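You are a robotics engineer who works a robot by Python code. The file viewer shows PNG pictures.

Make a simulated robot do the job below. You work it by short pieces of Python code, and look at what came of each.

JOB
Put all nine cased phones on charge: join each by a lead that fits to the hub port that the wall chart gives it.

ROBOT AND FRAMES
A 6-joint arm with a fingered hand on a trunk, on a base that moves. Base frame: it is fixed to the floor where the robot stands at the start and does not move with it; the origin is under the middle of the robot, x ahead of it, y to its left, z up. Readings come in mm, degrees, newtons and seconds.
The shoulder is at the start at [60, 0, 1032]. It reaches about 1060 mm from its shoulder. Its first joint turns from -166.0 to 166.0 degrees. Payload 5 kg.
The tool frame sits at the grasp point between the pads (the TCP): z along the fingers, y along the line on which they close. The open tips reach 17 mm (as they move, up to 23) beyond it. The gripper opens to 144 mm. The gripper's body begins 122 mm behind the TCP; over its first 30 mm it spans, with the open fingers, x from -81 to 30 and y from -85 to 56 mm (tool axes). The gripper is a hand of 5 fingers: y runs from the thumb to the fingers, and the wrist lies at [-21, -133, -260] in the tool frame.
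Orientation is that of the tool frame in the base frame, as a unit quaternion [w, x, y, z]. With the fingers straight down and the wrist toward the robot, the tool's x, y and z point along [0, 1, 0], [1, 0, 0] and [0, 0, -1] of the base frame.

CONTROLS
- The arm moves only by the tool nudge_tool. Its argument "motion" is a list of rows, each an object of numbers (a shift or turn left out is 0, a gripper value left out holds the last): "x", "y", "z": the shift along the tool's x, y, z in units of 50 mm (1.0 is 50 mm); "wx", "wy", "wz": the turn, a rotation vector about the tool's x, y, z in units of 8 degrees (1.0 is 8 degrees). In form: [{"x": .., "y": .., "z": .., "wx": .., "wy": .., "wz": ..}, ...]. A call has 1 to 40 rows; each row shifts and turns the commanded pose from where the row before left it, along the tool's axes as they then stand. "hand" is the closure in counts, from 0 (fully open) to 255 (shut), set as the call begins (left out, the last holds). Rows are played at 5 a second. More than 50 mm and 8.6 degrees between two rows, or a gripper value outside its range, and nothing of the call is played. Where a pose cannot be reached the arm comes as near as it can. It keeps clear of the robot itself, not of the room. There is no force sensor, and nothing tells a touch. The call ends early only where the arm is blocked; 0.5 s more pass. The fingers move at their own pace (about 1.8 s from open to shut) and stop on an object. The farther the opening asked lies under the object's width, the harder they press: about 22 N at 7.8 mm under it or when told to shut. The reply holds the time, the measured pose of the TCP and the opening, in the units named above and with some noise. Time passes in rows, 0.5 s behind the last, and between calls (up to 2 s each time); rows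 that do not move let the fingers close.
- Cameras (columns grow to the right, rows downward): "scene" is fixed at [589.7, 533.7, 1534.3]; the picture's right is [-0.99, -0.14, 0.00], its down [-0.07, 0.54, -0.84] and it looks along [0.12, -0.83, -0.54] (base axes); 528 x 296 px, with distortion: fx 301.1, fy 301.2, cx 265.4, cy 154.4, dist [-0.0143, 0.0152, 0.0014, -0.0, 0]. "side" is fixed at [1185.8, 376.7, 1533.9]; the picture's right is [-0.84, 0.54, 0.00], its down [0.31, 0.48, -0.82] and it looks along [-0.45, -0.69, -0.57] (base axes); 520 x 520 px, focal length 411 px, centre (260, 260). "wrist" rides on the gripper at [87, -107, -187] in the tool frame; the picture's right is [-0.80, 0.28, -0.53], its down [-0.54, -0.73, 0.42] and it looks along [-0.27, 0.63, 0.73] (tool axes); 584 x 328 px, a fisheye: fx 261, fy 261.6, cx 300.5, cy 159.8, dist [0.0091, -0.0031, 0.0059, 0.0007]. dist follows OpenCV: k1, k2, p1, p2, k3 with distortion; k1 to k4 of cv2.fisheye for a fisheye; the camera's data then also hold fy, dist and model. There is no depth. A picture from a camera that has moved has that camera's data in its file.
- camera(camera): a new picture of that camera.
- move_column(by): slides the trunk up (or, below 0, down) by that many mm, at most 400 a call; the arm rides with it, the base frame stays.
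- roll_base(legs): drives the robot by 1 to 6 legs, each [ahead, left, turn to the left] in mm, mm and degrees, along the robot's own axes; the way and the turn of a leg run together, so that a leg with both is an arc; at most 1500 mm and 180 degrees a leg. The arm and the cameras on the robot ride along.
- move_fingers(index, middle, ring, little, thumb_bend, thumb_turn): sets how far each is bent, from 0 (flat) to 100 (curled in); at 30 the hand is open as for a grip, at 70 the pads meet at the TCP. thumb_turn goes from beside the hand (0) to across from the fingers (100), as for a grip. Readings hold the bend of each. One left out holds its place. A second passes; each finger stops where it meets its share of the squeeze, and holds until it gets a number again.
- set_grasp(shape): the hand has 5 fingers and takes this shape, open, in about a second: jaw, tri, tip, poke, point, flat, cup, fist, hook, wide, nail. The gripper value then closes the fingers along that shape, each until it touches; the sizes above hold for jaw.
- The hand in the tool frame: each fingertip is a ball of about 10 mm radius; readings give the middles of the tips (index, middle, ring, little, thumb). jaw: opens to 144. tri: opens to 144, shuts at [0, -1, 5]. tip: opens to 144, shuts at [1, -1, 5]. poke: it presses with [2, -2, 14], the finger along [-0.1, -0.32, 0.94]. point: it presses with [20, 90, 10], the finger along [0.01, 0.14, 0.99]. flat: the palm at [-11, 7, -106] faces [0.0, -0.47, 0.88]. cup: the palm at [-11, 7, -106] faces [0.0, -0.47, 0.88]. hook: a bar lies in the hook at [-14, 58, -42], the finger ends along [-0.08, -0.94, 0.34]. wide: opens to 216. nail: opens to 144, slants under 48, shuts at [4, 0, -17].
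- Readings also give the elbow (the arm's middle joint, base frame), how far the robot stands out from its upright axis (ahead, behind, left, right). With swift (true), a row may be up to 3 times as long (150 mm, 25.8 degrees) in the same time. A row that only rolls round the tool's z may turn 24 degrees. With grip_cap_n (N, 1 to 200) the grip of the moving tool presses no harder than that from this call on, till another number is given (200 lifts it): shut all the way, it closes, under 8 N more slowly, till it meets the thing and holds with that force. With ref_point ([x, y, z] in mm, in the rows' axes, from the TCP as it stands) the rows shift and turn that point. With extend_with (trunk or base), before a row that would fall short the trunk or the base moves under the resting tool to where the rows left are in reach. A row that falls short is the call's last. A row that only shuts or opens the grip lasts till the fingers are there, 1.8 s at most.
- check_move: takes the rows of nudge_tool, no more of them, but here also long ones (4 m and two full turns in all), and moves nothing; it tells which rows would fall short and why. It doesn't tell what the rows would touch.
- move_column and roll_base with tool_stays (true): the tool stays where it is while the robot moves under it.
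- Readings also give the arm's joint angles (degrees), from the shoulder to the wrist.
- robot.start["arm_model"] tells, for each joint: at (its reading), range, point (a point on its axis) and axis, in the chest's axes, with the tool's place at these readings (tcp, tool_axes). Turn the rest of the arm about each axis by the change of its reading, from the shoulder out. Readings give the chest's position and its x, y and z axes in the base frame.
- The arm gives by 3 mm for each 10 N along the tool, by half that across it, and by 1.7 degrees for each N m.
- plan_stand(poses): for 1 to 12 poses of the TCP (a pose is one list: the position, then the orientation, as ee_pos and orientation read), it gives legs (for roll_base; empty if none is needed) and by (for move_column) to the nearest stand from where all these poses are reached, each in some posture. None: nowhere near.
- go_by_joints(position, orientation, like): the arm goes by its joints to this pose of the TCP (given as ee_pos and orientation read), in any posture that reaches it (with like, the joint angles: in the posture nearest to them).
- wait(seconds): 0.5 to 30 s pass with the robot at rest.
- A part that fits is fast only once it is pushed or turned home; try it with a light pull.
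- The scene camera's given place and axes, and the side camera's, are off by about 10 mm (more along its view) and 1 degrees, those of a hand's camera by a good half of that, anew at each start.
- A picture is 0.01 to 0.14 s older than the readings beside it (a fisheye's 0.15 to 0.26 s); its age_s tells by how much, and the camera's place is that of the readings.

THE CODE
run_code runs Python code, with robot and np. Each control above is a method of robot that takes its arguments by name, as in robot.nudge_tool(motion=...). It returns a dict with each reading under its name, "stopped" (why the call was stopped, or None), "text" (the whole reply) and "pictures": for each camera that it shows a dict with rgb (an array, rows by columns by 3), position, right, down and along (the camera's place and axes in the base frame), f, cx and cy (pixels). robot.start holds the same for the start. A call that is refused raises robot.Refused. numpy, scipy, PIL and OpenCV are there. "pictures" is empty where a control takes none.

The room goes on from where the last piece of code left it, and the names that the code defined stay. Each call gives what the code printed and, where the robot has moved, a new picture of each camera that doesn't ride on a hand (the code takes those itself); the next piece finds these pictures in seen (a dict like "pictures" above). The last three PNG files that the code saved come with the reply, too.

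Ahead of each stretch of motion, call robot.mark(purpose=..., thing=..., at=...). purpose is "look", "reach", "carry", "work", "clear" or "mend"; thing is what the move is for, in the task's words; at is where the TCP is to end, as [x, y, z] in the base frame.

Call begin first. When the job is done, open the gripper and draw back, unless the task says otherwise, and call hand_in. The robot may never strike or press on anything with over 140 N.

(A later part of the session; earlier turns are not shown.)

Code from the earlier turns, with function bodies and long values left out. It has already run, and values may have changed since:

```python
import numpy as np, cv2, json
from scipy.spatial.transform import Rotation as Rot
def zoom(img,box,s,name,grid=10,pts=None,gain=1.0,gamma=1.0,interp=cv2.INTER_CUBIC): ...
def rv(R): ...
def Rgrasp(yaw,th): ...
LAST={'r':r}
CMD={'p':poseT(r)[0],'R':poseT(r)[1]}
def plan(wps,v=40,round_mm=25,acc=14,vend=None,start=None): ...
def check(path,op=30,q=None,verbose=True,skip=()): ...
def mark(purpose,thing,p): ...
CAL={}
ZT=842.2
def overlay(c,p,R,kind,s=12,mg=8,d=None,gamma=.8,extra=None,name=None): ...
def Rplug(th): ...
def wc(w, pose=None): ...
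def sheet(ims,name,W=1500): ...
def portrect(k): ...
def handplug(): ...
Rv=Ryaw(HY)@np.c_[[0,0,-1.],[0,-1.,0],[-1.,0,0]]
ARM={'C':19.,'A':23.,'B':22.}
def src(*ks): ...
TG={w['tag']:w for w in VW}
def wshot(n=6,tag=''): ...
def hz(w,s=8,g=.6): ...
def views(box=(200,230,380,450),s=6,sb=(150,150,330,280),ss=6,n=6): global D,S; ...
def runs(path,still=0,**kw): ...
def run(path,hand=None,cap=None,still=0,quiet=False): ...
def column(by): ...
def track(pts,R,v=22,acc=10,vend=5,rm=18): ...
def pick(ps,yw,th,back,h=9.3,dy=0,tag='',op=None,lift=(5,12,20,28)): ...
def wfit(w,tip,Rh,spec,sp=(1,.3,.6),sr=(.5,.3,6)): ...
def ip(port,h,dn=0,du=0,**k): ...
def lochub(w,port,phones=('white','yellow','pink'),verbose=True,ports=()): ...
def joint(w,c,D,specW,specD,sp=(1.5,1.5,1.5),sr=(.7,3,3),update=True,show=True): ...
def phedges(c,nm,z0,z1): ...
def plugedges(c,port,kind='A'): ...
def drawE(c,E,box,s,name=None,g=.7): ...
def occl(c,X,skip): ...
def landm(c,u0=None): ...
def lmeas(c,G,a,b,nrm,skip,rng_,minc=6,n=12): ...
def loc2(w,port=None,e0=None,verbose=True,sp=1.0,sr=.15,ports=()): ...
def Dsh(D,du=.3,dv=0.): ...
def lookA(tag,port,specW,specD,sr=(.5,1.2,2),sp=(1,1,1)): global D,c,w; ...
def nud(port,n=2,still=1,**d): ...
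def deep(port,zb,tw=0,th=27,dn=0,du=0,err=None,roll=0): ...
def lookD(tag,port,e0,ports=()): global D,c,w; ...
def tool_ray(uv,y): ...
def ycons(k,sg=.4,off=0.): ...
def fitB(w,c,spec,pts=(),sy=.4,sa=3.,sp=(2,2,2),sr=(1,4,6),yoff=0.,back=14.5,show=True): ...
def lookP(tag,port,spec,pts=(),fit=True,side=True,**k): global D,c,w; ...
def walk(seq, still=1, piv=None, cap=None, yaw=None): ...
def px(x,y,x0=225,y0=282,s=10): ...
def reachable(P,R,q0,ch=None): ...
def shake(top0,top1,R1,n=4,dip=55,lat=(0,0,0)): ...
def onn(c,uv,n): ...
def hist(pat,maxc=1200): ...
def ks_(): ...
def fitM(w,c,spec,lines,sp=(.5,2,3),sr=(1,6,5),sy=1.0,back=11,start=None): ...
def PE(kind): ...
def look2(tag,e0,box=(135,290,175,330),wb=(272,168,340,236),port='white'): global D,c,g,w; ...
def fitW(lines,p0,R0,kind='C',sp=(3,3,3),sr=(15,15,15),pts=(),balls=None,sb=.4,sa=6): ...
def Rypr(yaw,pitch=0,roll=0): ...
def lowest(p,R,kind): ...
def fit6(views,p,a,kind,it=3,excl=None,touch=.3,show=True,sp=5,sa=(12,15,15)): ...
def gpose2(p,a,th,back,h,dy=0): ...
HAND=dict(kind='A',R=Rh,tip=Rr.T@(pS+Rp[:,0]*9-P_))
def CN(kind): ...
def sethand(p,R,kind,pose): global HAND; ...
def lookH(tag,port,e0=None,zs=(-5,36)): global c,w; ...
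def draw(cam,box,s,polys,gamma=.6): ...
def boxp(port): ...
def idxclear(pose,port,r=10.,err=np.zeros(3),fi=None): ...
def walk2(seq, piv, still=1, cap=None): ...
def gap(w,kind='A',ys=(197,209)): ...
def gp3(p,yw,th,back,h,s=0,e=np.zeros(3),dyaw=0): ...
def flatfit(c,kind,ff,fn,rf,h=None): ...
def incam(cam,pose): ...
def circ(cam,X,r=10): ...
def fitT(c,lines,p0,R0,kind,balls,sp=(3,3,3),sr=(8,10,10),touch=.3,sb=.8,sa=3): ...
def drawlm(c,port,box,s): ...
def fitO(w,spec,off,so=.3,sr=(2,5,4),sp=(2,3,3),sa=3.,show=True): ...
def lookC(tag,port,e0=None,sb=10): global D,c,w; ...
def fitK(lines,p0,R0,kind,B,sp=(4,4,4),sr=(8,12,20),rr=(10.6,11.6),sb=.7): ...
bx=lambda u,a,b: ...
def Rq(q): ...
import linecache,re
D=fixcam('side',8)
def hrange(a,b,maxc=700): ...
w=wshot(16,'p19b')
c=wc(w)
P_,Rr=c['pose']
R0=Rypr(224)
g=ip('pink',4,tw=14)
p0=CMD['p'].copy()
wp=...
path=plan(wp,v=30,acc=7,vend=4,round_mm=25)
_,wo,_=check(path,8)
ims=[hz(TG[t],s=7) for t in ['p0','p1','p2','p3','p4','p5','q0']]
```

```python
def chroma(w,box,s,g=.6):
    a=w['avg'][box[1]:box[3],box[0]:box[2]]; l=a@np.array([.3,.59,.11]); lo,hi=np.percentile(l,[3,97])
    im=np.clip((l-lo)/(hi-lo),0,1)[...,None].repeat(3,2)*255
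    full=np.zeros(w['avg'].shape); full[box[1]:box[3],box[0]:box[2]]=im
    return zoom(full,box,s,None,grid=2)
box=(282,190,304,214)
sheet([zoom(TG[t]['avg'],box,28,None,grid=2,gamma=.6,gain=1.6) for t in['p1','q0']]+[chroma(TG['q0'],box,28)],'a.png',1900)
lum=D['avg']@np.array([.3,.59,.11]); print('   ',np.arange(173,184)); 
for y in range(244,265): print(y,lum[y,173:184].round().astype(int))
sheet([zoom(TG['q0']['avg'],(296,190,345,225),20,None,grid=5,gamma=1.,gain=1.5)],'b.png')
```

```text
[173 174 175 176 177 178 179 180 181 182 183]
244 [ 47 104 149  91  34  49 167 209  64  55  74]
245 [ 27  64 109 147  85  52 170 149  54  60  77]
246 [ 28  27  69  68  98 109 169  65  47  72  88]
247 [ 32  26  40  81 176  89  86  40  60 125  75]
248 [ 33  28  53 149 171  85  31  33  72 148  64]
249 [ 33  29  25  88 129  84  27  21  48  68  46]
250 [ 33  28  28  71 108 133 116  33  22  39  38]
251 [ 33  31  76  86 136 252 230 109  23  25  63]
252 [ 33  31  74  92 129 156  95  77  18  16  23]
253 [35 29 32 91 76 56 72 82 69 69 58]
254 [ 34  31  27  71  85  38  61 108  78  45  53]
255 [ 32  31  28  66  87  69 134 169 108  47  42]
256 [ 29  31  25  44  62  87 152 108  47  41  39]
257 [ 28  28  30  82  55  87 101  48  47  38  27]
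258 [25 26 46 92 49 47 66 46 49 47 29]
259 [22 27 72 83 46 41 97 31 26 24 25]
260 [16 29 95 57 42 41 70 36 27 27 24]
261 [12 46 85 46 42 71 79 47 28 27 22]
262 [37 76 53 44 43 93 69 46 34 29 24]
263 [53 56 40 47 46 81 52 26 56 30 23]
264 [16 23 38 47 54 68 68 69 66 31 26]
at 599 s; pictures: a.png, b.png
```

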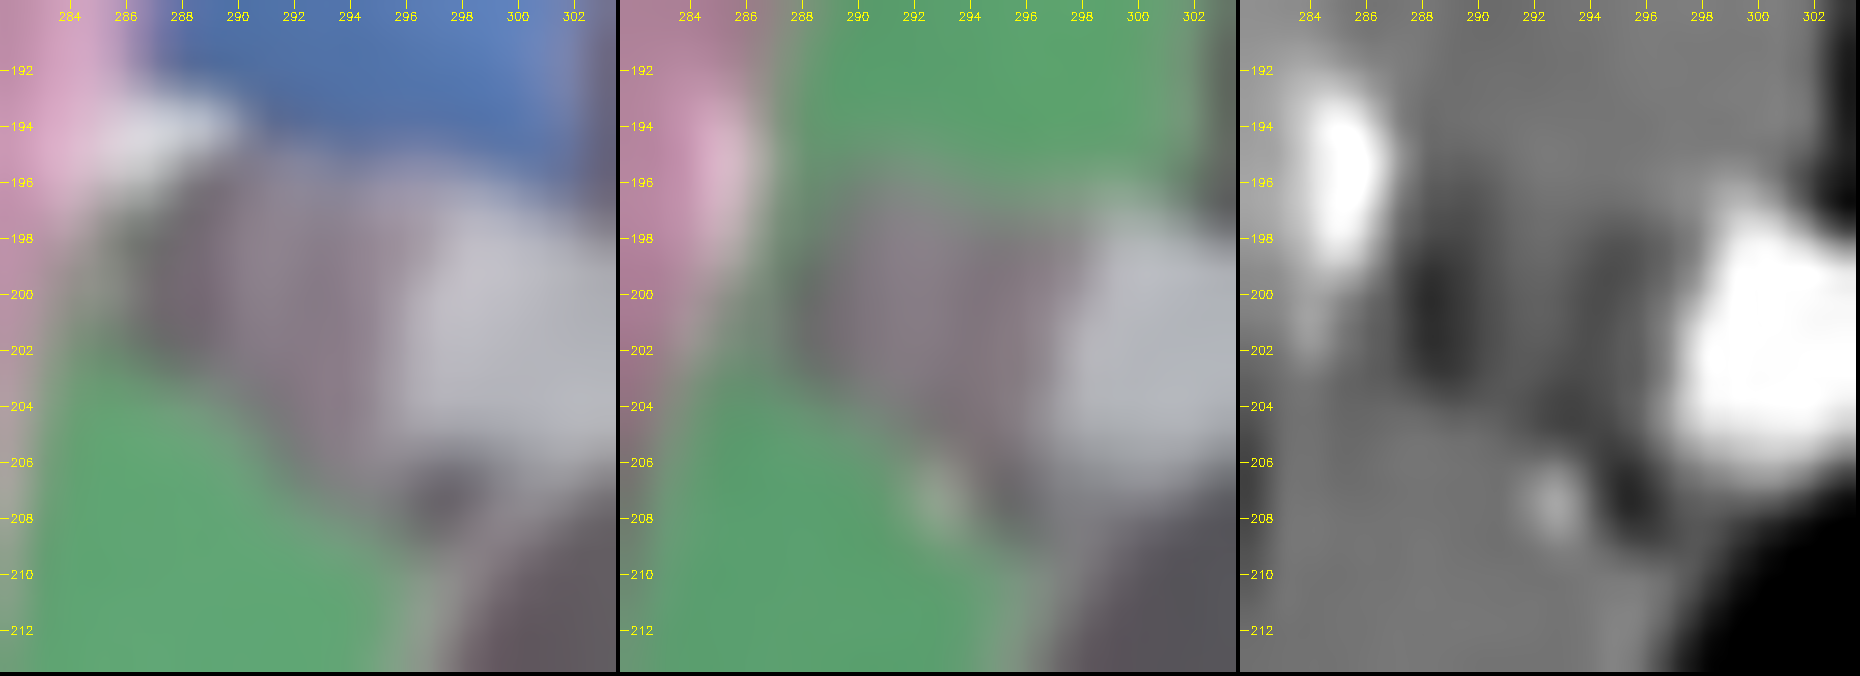

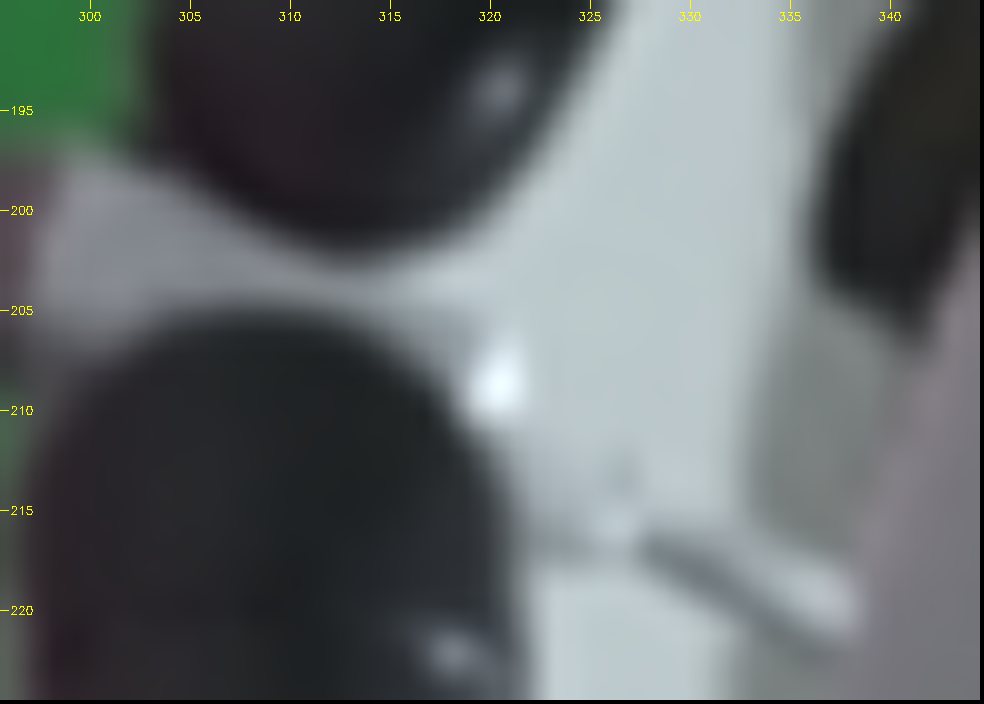

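```python
P_,Rr=c['pose']; ph,Rh=handplug(); ft=np.array(LAST['r']['fingertips']); B=ft[[0,4]]@Rr.T+P_; pc=PE('C'); X=CAL['X']['pink']
Ld,Wd,Hd=23.2,5.8,3.25; Ds=dict(D); Ds['cx']=D['cx']+.1
Lw=[(c,*pc['far'],(299,196.5),.4),(c,*pc['far'],(303,198.2),.5),(c,*pc['far'],(320,204.7),.8),(c,*pc['near'],(294.5,209.2),.5),(c,*pc['mfar'],(292,195.7),.4),(c,*pc['mnear'],(289.3,204.2),.4),(c,(6.5,-4,0),(6.5,4,0),(288.3,200),.4),(c,*pc['ax'],(328,215.7),1.),(c,*pc['sf'],(298.4,199),.5),(c,*pc['sf'],(297,203.5),.5),(c,*pc['fr'],(321.3,208),.7)]
Ls=[(Ds,(-Ld,Wd-.5,-Hd+.3),(0,Wd-.5,-Hd+.3),(174.5,251.5),.4),(Ds,(-Ld,Wd-.5,-Hd+.3),(0,Wd-.5,-Hd+.3),(175.6,254.5),.4),(Ds,*pc['ax'],(176.6,247.8),.4),(Ds,*pc['fr'],(179.8,250.8),.5)]
for L in (Lw,Lw+Ls):
    p_,R_=fitK(L,P_+Rr@ph,Rr@Rh,'C',B)
    print('tip',(p_+6.5*R_[:,0]-X).round(1),'rot',np.degrees(rv(R_@Rv.T)).round(1),'balls',((B-p_)@R_).round(1).tolist(),'tiphand',(Rr.T@(p_+6.5*R_[:,0]-P_)).round(1))
sheet([overlay(c,p_,R_,'C',s=12,mg=7,extra=[portrect('pink')]),overlay(Ds,p_,R_,'C',s=22,mg=7,extra=[portrect('pink')])],'a.png',1900)
```

```text
v [-1.5 -0.2  1.  -1.9 13.2 20.1] sd [1.2 1.  0.4 3.  4.4 8.8] res [-0.3 -0.2  0.9 -0.3  0.1  0.8  1.7  0.2 -0.5 -1.   0.1 -1.3 -0.1]
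tip [-3.4 -0.7  5. ] rot [-0.4 13.9 33.9] balls [[-9.7, -14.0, 1.1], [-11.2, 9.3, 12.1]] tiphand [20.  -2.7 -6.8]
v [-0.6  0.7  1.   0.1 11.  23.9] sd [1.3 1.2 0.4 2.6 4.  6.4] res [ 0.   0.1  1.  -0.7  0.1  0.6  1.6  0.2 -0.6 -1.4  0.5  2.6  2.8 -1.   0.1 -1.4  1. ]
tip [-2.4  0.3  5. ] rot [ 1.3 11.5 37.7] balls [[-9.4, -13.9, 0.8], [-11.6, 8.6, 13.3]] tiphand [19.5 -1.9 -5.6]
at 599 s; pictures: a.png
```

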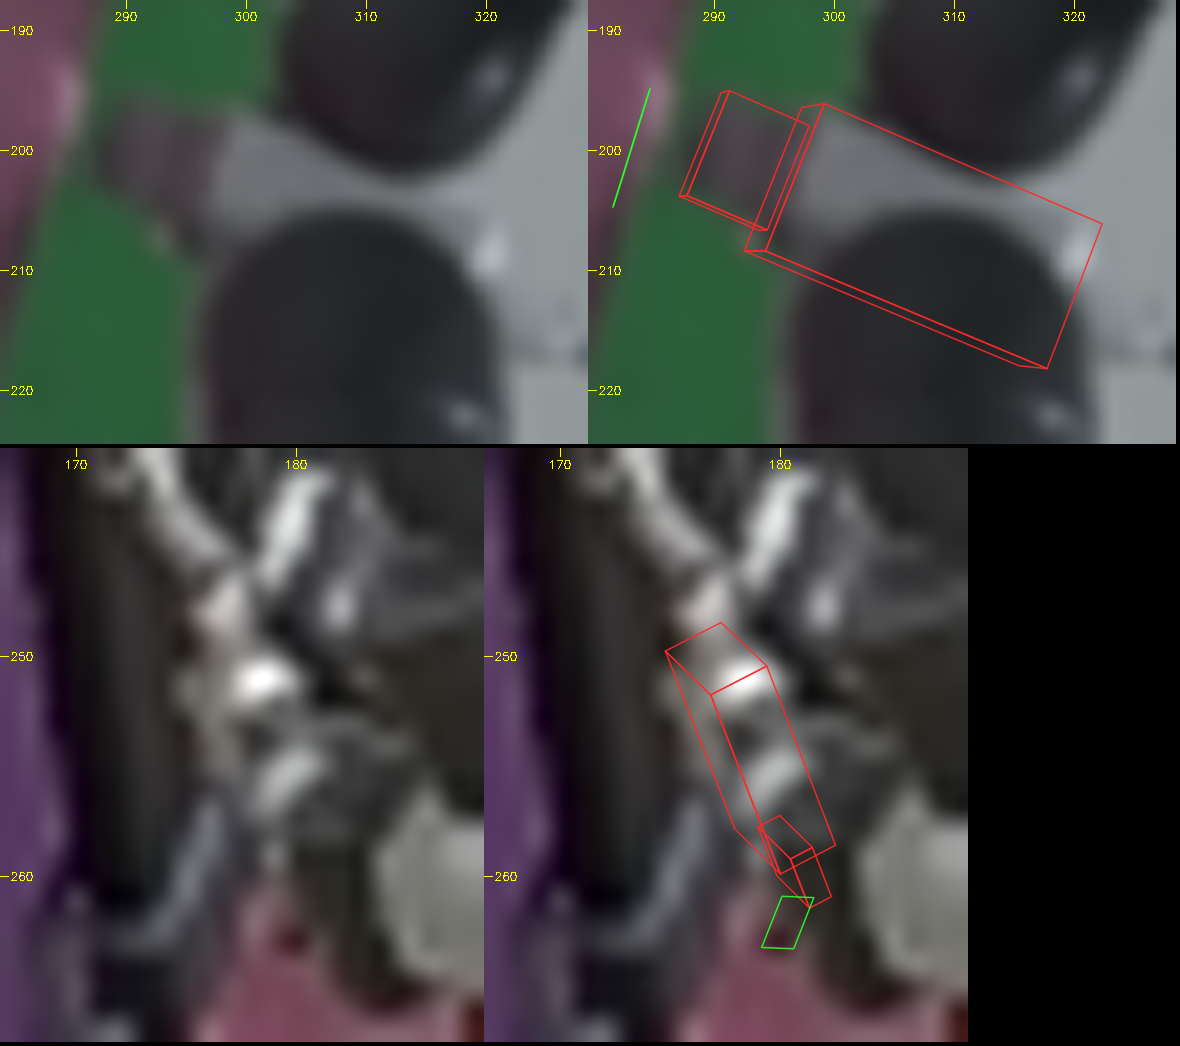

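```python
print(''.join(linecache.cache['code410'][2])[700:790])
c1=loc2(TG['p1'],'pink',e0=np.array([-.5,1.3,-2.4]),verbose=False); P1,R1=c1['pose']; f1=np.array(TG['p1']['r']['fingertips']); B1=f1[[0,4]]@R1.T+P1
Lp=[(c1,*pc['far'],(297,194.9),.4),(c1,*pc['far'],(302,197.2),.4),(c1,*pc['near'],(293,208),.5),(c1,*pc['mfar'],(291,195),.4),(c1,*pc['mnear'],(288,204),.4),(c1,(6.5,-4,0),(6.5,4,0),(286.5,198),.3),(c1,*pc['ax'],(322,212),1.),
 (Ds,(-Ld,Wd-.5,-Hd+.3),(0,Wd-.5,-Hd+.3),(174.7,251.5),.3),(Ds,(-Ld,Wd-.5,-Hd+.3),(0,Wd-.5,-Hd+.3),(175.7,254.5),.4),(Ds,(-Ld,Wd-.5,-Hd+.3),(0,Wd-.5,-Hd+.3),(175.9,257.3),.4),(Ds,(-Ld,-Wd+.4,-Hd+.4),(0,-Wd+.4,-Hd+.4),(177.3,252.3),.3),(Ds,*pc['rb'],(178,252.7),.4),(Ds,*pc['rb'],(180.3,251.7),.4),(Ds,*pc['fr'],(180.6,251),.4)]
pa,Ra=fitK(Lp,P1+R1@ph,R1@Rh,'C',B1)
print('p1: tiphand',(R1.T@(pa+6.5*Ra[:,0]-P1)).round(1),'rot in hand',np.degrees(rv(Rplug(20).T@R1.T@Ra)).round(1),'balls',((B1-pa)@Ra).round(1).tolist())
for t in ['p2','p3','p4','p5']:
    cc=loc2(TG[t],'pink',e0=np.array([0,1.3,-2.4]),verbose=False); Pt,Rt=cc['pose']; print(t,'socket in hand',(Rt.T@(X-Pt)).round(1),'upright in hand',np.degrees(rv(Rplug(20).T@Rt.T@Rv)).round(1),cc['err'].round(1))
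Lw2=[l for l in Lw if l[1]!=pc['sf'][0] or l[2]!=pc['sf'][1]][:-1]
p0_=P_+Rr@R1.T@(pa-P1); R0_=Rr@R1.T@Ra
for L in (Lw2,Lw2+Ls[:2],Lw2+Ls):
    p_,R_=fitK(L,p0_,R0_,'C',B,sp=(2,2,2),sr=(5,8,6))
    print('tip',(p_+6.5*R_[:,0]-X).round(1),'rot',np.degrees(rv(R_@Rv.T)).round(1),'balls',((B-p_)@R_).round(1).tolist(),'tiphand',(Rr.T@(p_+6.5*R_[:,0]-P_)).round(1),np.degrees(rv(Rplug(20).T@Rr.T@R_)).round(1))
sheet([overlay(c,p_,R_,'C',s=12,mg=7,extra=[portrect('pink')]),overlay(Ds,p_,R_,'C',s=22,mg=7,extra=[portrect('pink'),circ(D,B[0]),circ(D,B[1])])],'a.png',1900)
```

```text
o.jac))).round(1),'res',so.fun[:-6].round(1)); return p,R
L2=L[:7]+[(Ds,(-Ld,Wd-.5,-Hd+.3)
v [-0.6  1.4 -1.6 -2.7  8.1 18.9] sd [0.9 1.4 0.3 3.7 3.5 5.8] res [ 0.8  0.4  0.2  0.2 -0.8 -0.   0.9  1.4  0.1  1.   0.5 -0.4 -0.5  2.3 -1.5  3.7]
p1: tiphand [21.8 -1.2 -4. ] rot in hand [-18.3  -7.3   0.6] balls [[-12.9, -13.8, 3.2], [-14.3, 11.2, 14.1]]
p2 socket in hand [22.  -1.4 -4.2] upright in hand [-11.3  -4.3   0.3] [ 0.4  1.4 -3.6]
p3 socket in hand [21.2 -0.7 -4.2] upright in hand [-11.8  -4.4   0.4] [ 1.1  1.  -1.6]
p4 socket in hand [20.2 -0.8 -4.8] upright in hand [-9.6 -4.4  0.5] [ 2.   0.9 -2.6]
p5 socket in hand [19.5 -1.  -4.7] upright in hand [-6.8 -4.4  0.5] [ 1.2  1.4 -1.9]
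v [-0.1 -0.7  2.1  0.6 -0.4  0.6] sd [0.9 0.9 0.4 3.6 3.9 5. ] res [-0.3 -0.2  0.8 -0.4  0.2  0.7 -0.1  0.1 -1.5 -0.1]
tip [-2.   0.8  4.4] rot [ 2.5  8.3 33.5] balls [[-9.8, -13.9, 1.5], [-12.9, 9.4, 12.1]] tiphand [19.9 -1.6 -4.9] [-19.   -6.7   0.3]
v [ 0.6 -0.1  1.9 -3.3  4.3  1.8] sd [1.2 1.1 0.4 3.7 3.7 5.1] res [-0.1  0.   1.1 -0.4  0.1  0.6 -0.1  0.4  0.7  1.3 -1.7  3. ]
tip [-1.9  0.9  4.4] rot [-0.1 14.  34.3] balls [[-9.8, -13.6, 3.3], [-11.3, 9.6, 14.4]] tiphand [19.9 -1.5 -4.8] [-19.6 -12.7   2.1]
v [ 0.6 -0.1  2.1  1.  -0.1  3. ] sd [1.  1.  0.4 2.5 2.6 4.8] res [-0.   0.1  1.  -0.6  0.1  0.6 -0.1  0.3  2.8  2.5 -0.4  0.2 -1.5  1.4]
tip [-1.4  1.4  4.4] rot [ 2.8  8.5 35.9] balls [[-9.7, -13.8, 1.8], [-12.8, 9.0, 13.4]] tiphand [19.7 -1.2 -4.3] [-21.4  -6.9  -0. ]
at 599 s; pictures: a.png
```

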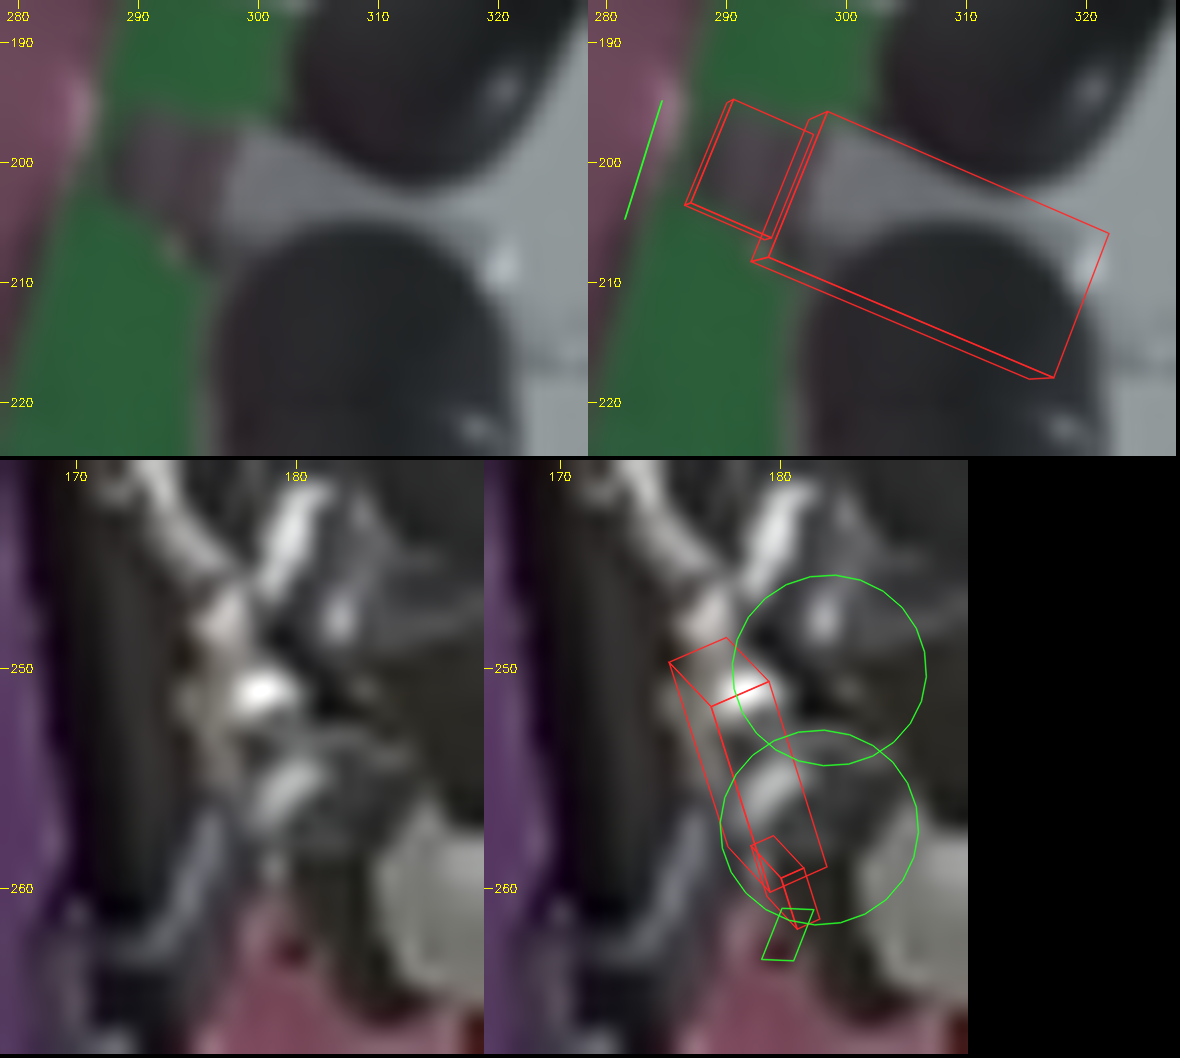

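```python
hist("'w(10|11|12|13|14|15|16|17|18|19|20|21)'\\)",maxc=520)
for t in ['w8','w9','w10','w11','w12','w13','w14','w15','w16','w17','w18','w19']:
    if t in TG:
        cc=loc2(TG[t],'white',verbose=False); Pt,Rt=cc['pose']; print(t,TG[t]['r']['gripper_width'],'socket in hand',(Rt.T@(CAL['X']['white']-Pt)).round(1),'upright in hand',np.degrees(rv(Rplug(20).T@Rt.T@Rv)).round(1),cc['err'].round(1))
```

```text
w8 1.1 socket in hand [18.1 -3.5 -1.7] upright in hand [-0.8 -7.6  3.2] [-0.9  0.9 -1.1]
w9 1.1 socket in hand [16.2 -3.4 -2.3] upright in hand [-1.6 -7.8  3.2] [-0.7  0.8  0.2]
w10 0.0 socket in hand [15.5 -3.1 -1.4] upright in hand [-1.1 -7.5  7.7] [-1.7  0.8  1.5]
w11 0.4 socket in hand [16.5 -2.8 -2.1] upright in hand [-1.2 -7.6  7. ] [-0.9  0.3 -1.9]
w12 19.0 socket in hand [16.6 -3.5 -3. ] upright in hand [-1.1 -7.5  7. ] [ 0.1  1.  -2. ]
w13 19.0 socket in hand [ 22.8  -3.6 -14.2] upright in hand [ 2.2 -6.5 -3.7] [-1.7  1.  -3.1]
w14 7.2 socket in hand [ 24.3  -3.  -15.7] upright in hand [ 2.4 -6.6 -3.8] [-1.   0.9 -2.7]
w15 6.4 socket in hand [ 23.8  -2.9 -15.6] upright in hand [ 1.8 -6.5  5.1] [-0.   0.6  0. ]
w16 6.1 socket in hand [ 22.1  -4.1 -14.8] upright in hand [ 4.4 -6.5  5.5] [0.3 1.  2.2]
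w17 4.8 socket in hand [ 18.1  -3.1 -15. ] upright in hand [ 1.5 -6.8  5.3] [-0.5  0.4  1.5]
w18 4.8 socket in hand [ 15.9  -2.3 -14.2] upright in hand [ 3.9 -6.5  6.2] [-1.7 -0.1  3.3]
w19 4.7 socket in hand [ 17.6  -2.3 -15.2] upright in hand [ 2.1 -6.5  1.8] [-0.2  0.1 -3.4]
at 599 s; pictures: none, as the robot has not moved
```

```python
hist("'w(6|7|8|9|10|11|12)'[,)]",maxc=520)
for t in ['w3','w4','w5','w6','w7']:
    if t in TG:
        cc=loc2(TG[t],'white',verbose=False); Pt,Rt=cc['pose']; print(t,TG[t]['r']['gripper_width'],'socket in hand',(Rt.T@(CAL['X']['white']-Pt)).round(1),'upright in hand',np.degrees(rv(Rplug(20).T@Rt.T@Rv)).round(1),cc['err'].round(1))
sheet([hz(TG[t],s=6) for t in ['w5','w6','w7','w8','w9','w10','w11','w12','w13','w14']],'a.png',1950)
```

```text
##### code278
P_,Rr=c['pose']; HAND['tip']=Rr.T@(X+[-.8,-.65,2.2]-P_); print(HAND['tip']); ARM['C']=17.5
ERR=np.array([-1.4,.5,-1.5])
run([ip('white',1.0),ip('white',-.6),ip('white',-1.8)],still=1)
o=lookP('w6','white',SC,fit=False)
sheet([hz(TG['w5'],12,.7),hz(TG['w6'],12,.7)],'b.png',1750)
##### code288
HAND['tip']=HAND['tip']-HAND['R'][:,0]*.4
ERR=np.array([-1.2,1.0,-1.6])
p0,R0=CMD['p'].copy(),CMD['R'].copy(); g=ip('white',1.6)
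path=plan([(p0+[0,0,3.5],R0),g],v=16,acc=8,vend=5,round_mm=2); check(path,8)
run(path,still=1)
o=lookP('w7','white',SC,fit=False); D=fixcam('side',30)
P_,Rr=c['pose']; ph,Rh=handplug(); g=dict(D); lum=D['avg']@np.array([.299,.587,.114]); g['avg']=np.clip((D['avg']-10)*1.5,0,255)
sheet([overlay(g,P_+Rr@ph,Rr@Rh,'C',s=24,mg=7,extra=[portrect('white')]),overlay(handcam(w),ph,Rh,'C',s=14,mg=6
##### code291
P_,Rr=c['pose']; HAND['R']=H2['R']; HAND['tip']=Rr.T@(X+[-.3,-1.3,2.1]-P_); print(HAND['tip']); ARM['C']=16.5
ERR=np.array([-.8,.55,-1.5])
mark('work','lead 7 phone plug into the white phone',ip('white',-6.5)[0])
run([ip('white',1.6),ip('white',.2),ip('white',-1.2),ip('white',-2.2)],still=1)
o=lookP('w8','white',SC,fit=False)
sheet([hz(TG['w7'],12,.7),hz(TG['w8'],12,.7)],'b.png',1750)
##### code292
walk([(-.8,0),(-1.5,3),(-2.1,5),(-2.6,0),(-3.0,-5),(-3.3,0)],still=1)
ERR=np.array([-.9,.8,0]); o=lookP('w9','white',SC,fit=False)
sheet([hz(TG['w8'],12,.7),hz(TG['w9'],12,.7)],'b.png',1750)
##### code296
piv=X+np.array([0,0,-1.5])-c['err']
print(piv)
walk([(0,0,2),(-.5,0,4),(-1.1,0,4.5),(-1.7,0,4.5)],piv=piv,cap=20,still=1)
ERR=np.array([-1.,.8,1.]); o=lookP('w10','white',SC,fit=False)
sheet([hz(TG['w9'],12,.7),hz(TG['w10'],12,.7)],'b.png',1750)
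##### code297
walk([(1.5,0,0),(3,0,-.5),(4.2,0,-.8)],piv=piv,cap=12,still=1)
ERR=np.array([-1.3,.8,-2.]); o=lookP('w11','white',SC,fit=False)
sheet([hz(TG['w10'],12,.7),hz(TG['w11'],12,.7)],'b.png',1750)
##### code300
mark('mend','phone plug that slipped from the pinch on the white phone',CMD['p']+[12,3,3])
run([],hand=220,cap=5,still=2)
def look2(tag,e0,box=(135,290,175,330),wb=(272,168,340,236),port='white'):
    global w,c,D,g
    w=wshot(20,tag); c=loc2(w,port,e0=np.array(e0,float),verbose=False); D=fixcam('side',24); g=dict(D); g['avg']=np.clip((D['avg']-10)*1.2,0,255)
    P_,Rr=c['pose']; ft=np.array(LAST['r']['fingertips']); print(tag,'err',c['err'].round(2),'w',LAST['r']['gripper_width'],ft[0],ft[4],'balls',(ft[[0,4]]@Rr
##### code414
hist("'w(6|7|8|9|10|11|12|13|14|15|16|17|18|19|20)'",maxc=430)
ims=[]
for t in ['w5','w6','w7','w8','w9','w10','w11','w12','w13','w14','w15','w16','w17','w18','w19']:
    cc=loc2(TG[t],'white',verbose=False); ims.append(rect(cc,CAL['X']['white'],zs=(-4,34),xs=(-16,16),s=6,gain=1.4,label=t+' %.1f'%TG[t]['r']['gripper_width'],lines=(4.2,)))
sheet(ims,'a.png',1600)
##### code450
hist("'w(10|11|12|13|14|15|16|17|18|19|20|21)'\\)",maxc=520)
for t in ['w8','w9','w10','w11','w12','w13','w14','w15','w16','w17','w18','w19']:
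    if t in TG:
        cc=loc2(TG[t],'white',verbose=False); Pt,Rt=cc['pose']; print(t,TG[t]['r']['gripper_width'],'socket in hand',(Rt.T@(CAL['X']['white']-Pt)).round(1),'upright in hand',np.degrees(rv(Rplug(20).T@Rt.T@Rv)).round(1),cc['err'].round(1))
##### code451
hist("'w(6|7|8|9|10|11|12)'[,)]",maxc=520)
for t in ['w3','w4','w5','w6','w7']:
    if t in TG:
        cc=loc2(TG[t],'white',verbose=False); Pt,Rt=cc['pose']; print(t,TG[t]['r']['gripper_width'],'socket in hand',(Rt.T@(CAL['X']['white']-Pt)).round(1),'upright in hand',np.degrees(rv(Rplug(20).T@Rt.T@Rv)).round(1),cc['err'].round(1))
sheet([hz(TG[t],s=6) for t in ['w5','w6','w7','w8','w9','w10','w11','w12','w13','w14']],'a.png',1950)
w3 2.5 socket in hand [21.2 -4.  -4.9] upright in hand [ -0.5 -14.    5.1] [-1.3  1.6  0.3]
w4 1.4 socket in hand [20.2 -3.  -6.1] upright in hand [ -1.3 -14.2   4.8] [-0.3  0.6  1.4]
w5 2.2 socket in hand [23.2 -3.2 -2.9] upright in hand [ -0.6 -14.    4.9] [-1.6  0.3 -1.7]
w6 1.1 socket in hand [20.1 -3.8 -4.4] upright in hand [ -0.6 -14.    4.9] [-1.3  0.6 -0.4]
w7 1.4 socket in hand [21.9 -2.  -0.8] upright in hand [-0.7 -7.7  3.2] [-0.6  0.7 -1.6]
at 599 s; pictures: a.png
```

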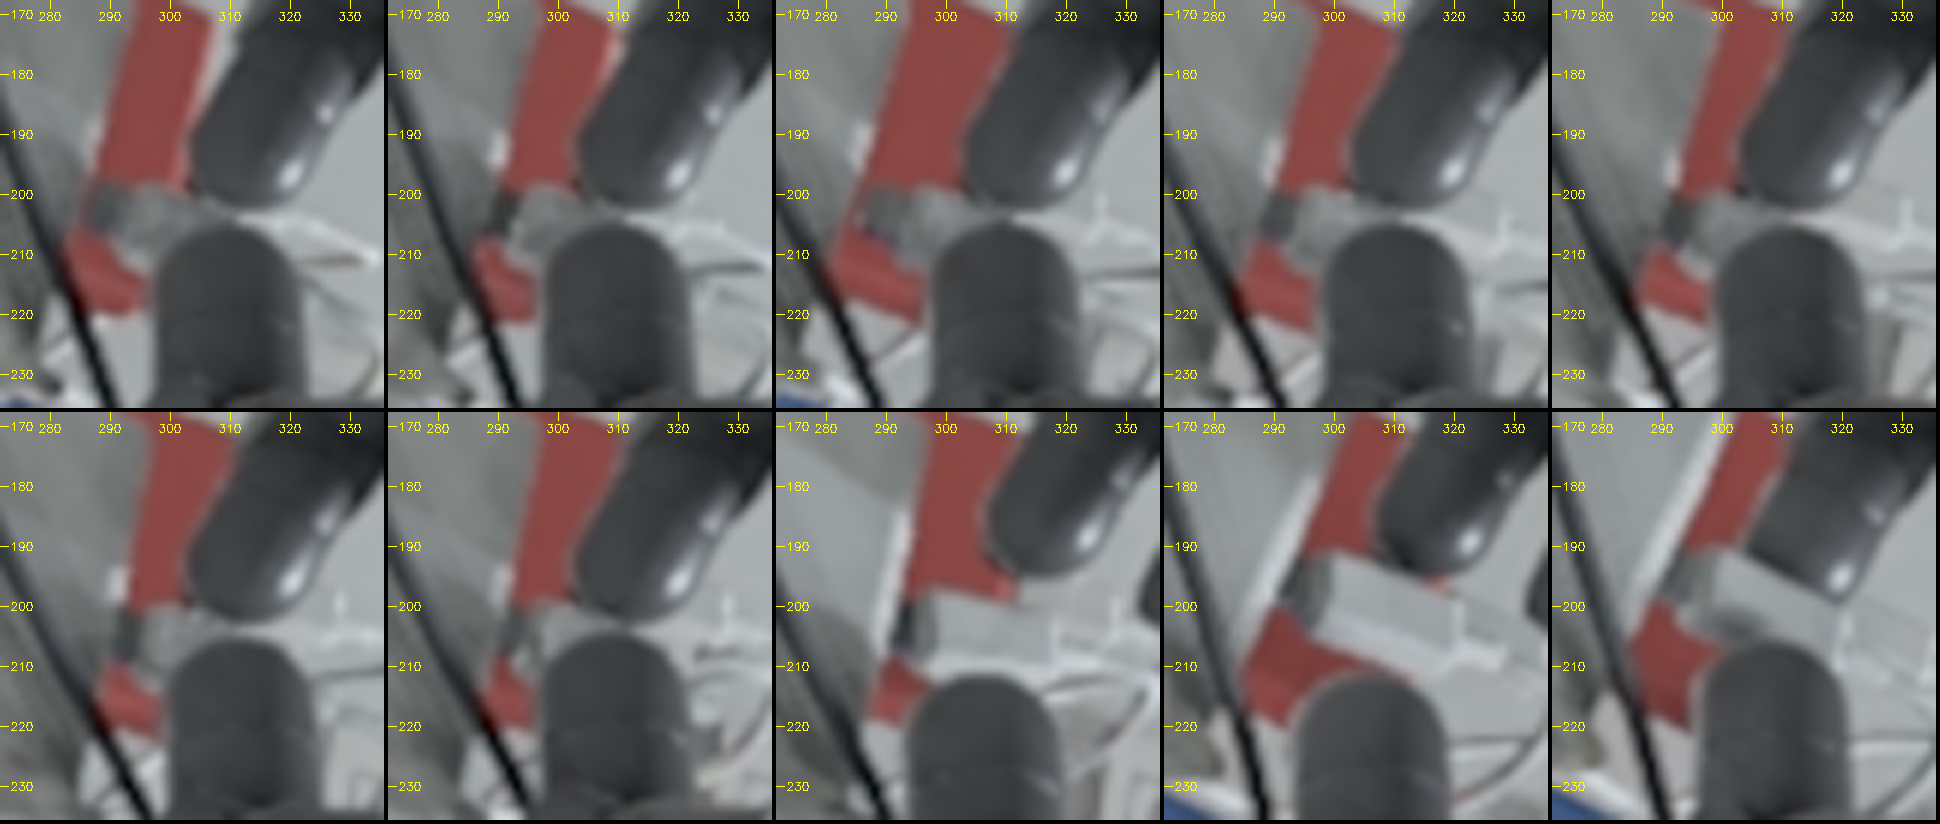

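```python
HAND['R']=Rplug(20)@Rot.from_rotvec(np.radians([-13,-6,.5])).as_matrix(); HAND['tip']=np.array([19.9,-1.5,-4.6]); ARM['C']=16.
ERR=np.array([.2,1.3,-3.3])
g=ip('pink',1.0,dn=-.2); path=plan([g],v=40,acc=14,vend=8); _,wo,_=check(path,6)
assert min(wo[k][0] for k in('front','back'))>2
run(path,still=1,quiet=True)
lookC('q1','pink')
```

```text
rows 7 ikerr 0.0 qend [ 39.  13. 123. -28. -49. -40.] qmin [ 39.  13. 106. -66. -72. -40.] qmax [ 51.  22. 123. -28. -49.  -0.] dq [ 3.  3.  5. 10.  6.  9.]
  clear {'front': (7.0, 14, 0), 'back': (42.2, 11, 0)}
q1 err [ 0.82  1.84 -4.12] sd [0.22 0.12 0.13] read [ 1.4  1.1 -4.5] w 4.4 [  5.3  12.  -16.2] [  2.7 -14.  -17.7] balls [[-4.2, 15.0, 17.6], [-10.8, -10.2, 19.9]]
tip-socket [0.28 0.53 0.26] lat 0.43 along 0.42 plug rot [0.2 0.4 0.4]
at 601 s; pictures: scene, side, a.png
```

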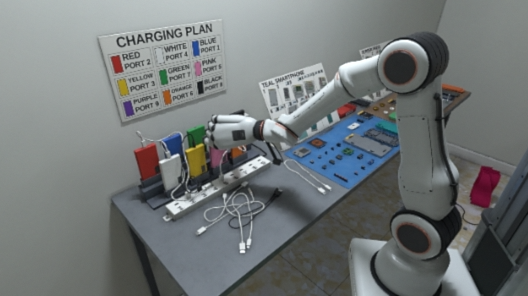

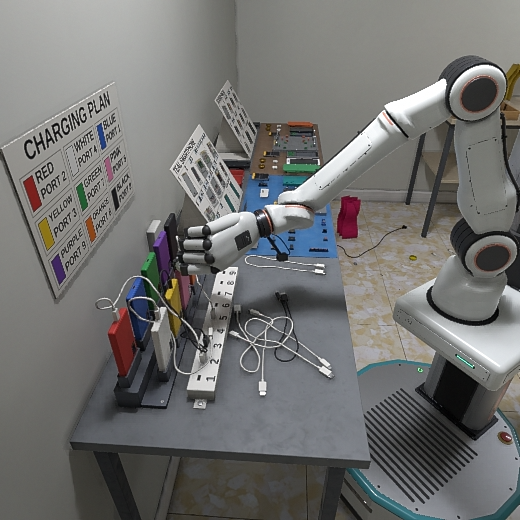

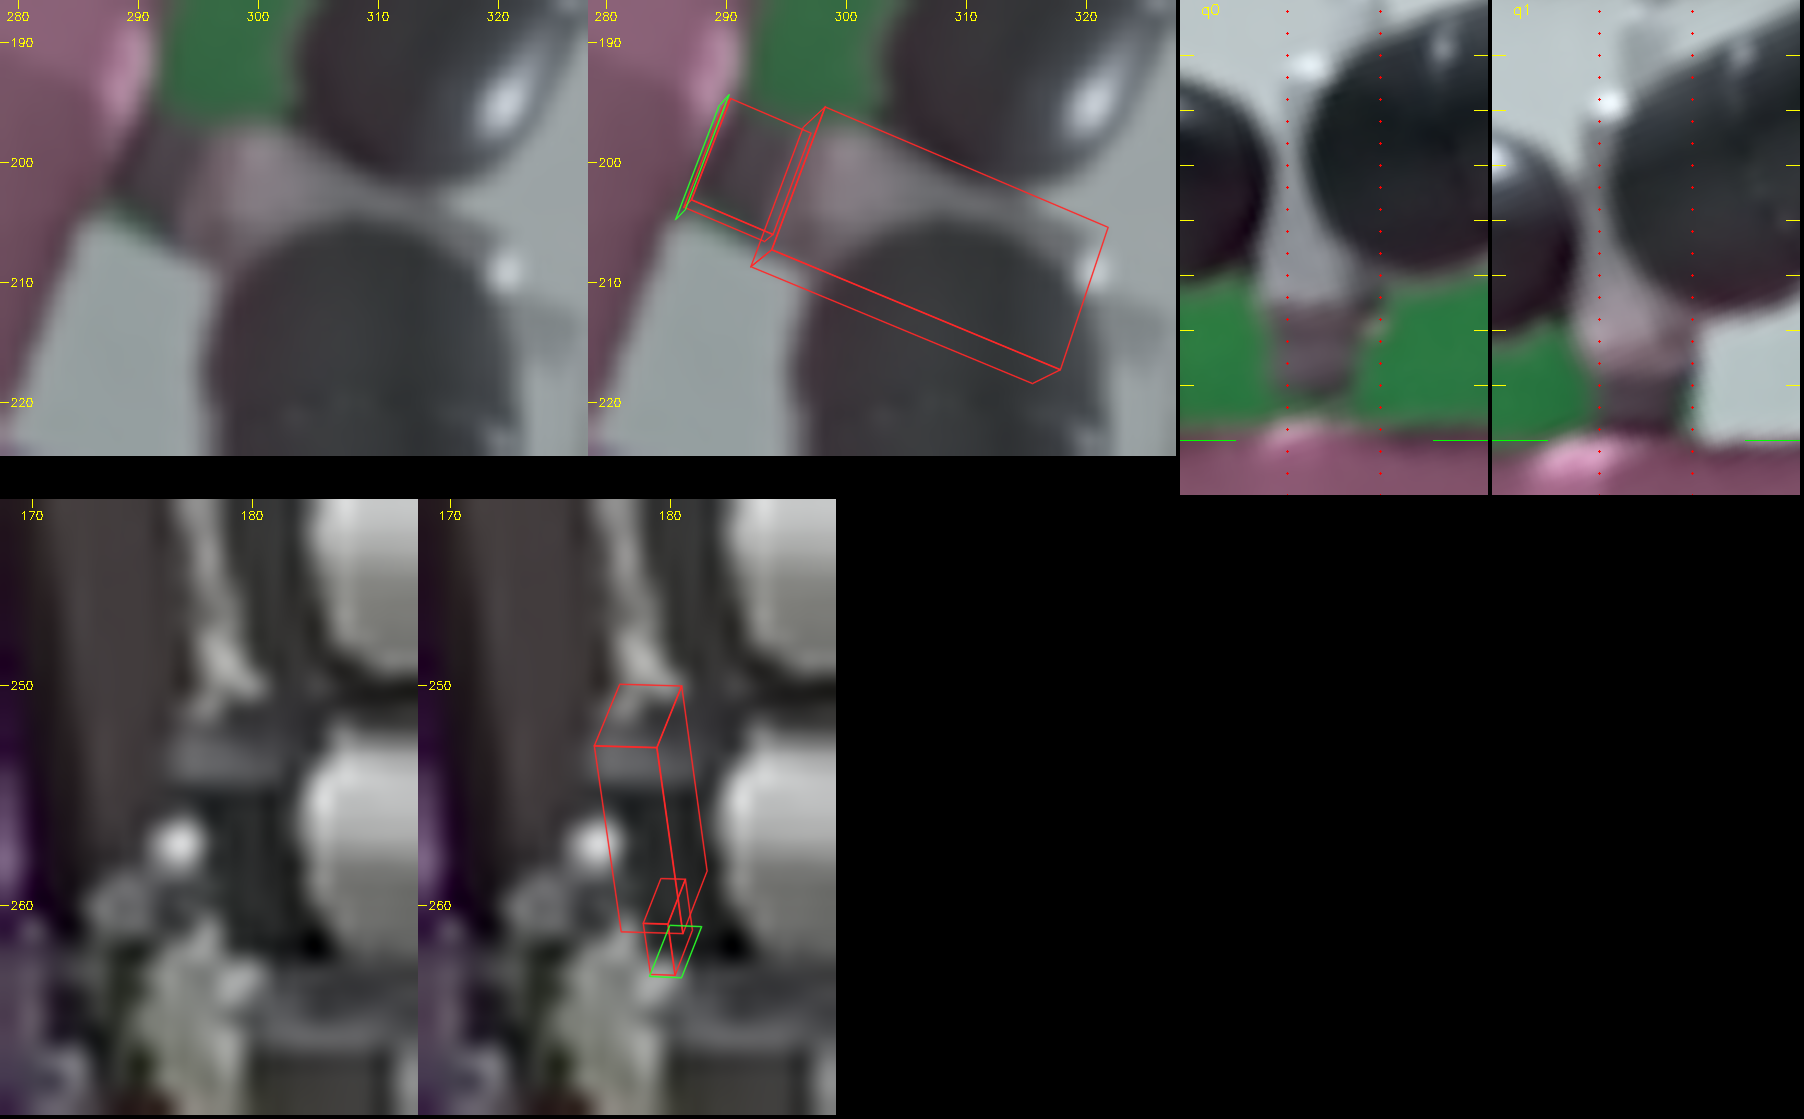

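```python
piv=X-c['err']
mark('work','phone plug into the pink phone',ip('pink',-6.5)[0])
walk([(-.8,0,0,-.3,-.5),(-1.8,3,0,-.5,-.6),(-2.5,6,0,-.6,-.6),(-2.8,1,0,-.6,-.6),(-3.0,-4,0,-.6,-.6),(-3.2,0,0,-.6,-.6),(-3.3,2,0,-.6,-.6)],piv=piv,still=1)
lookC('q2','pink',[1.,1.3,-2.2])
```

```text
q2 err [ 1.02  1.96 -2.99] sd [0.21 0.11 0.12] read [ 1.   1.6 -4. ] w 3.4 [  4.8  11.8 -14.6] [  3.3 -16.1 -17.8] balls [[-3.3, 14.0, 15.5], [-11.6, -12.8, 17.1]]
tip-socket [-0.13  0.19 -1.92] lat 0.22 along -0.07 plug rot [0.2 0.4 1.7]
at 603 s; pictures: scene, side, a.png
```

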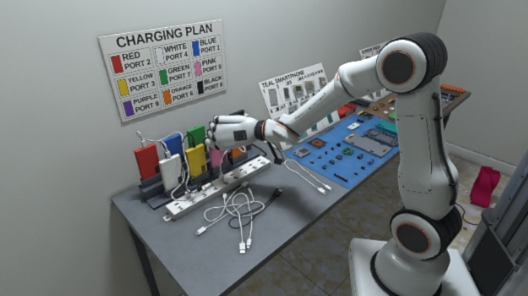

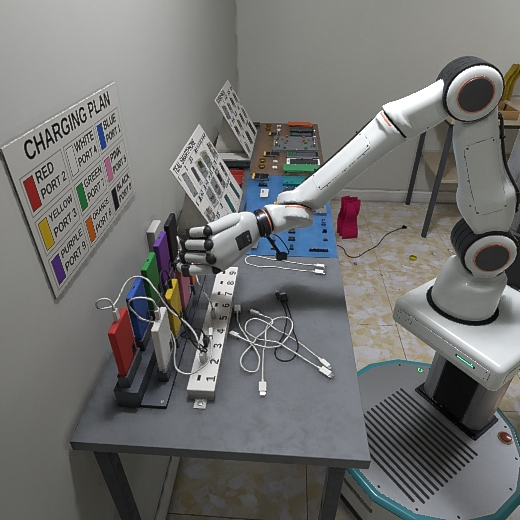

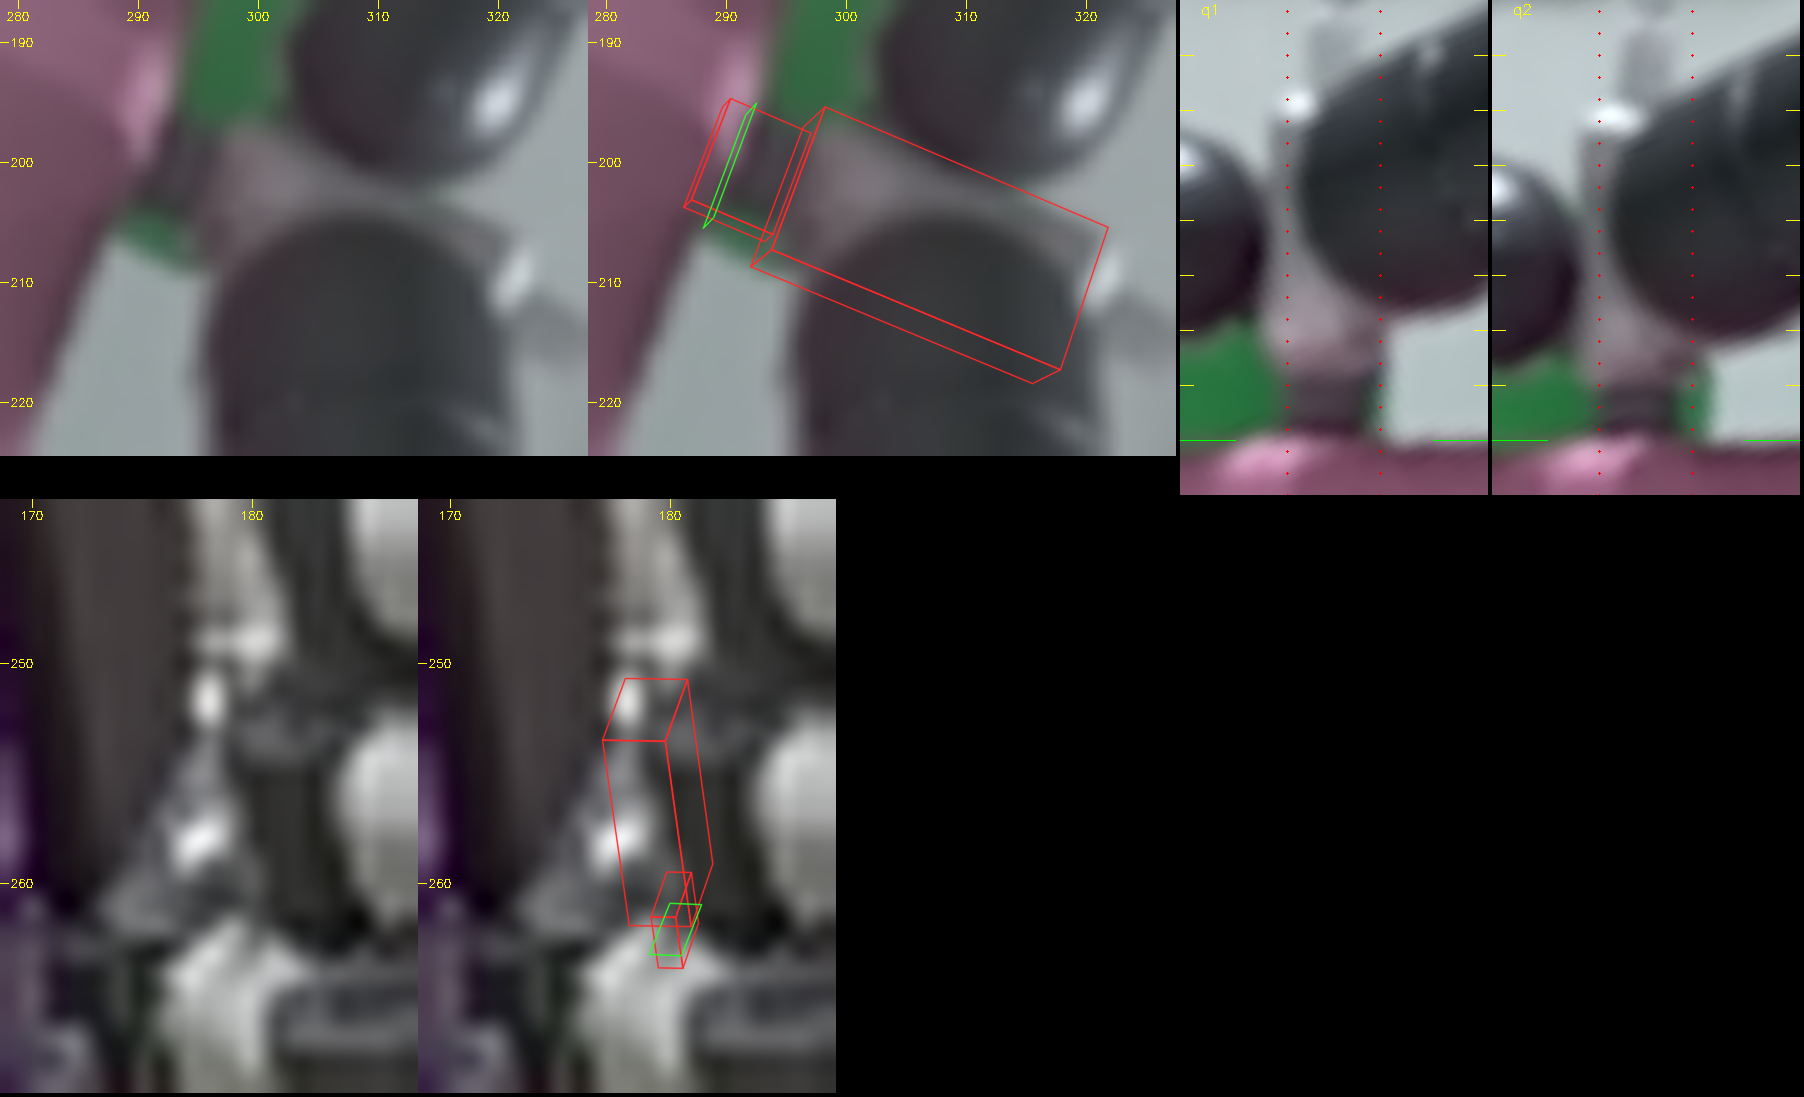

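```python
piv=X-c['err']
walk([(-.6,3,0,0,0),(-1.2,5,0,0,0),(-1.7,0,0,0,0),(-2.2,-4,0,0,0),(-2.6,0,0,0,0),(-2.8,3,0,0,0),(-3.,0,0,0,0)],piv=piv,still=1,cap=9)
lookC('q3','pink',[1.,1.6,-1.])
```

```text
q3 err [ 0.25  2.81 -0.19] sd [0.25 0.14 0.15] read [ 1.5  2.5 -2.9] w 3.9 [  5.   11.6 -16. ] [  3.2 -15.3 -18.2] balls [[-5.8, 14.6, 15.2], [-12.3, -11.6, 17.1]]
tip-socket [-0.73  0.61 -2.22] lat 0.82 along -0.49 plug rot [-0.4 -0.1  3.2]
at 604 s; pictures: scene, side, a.png
```

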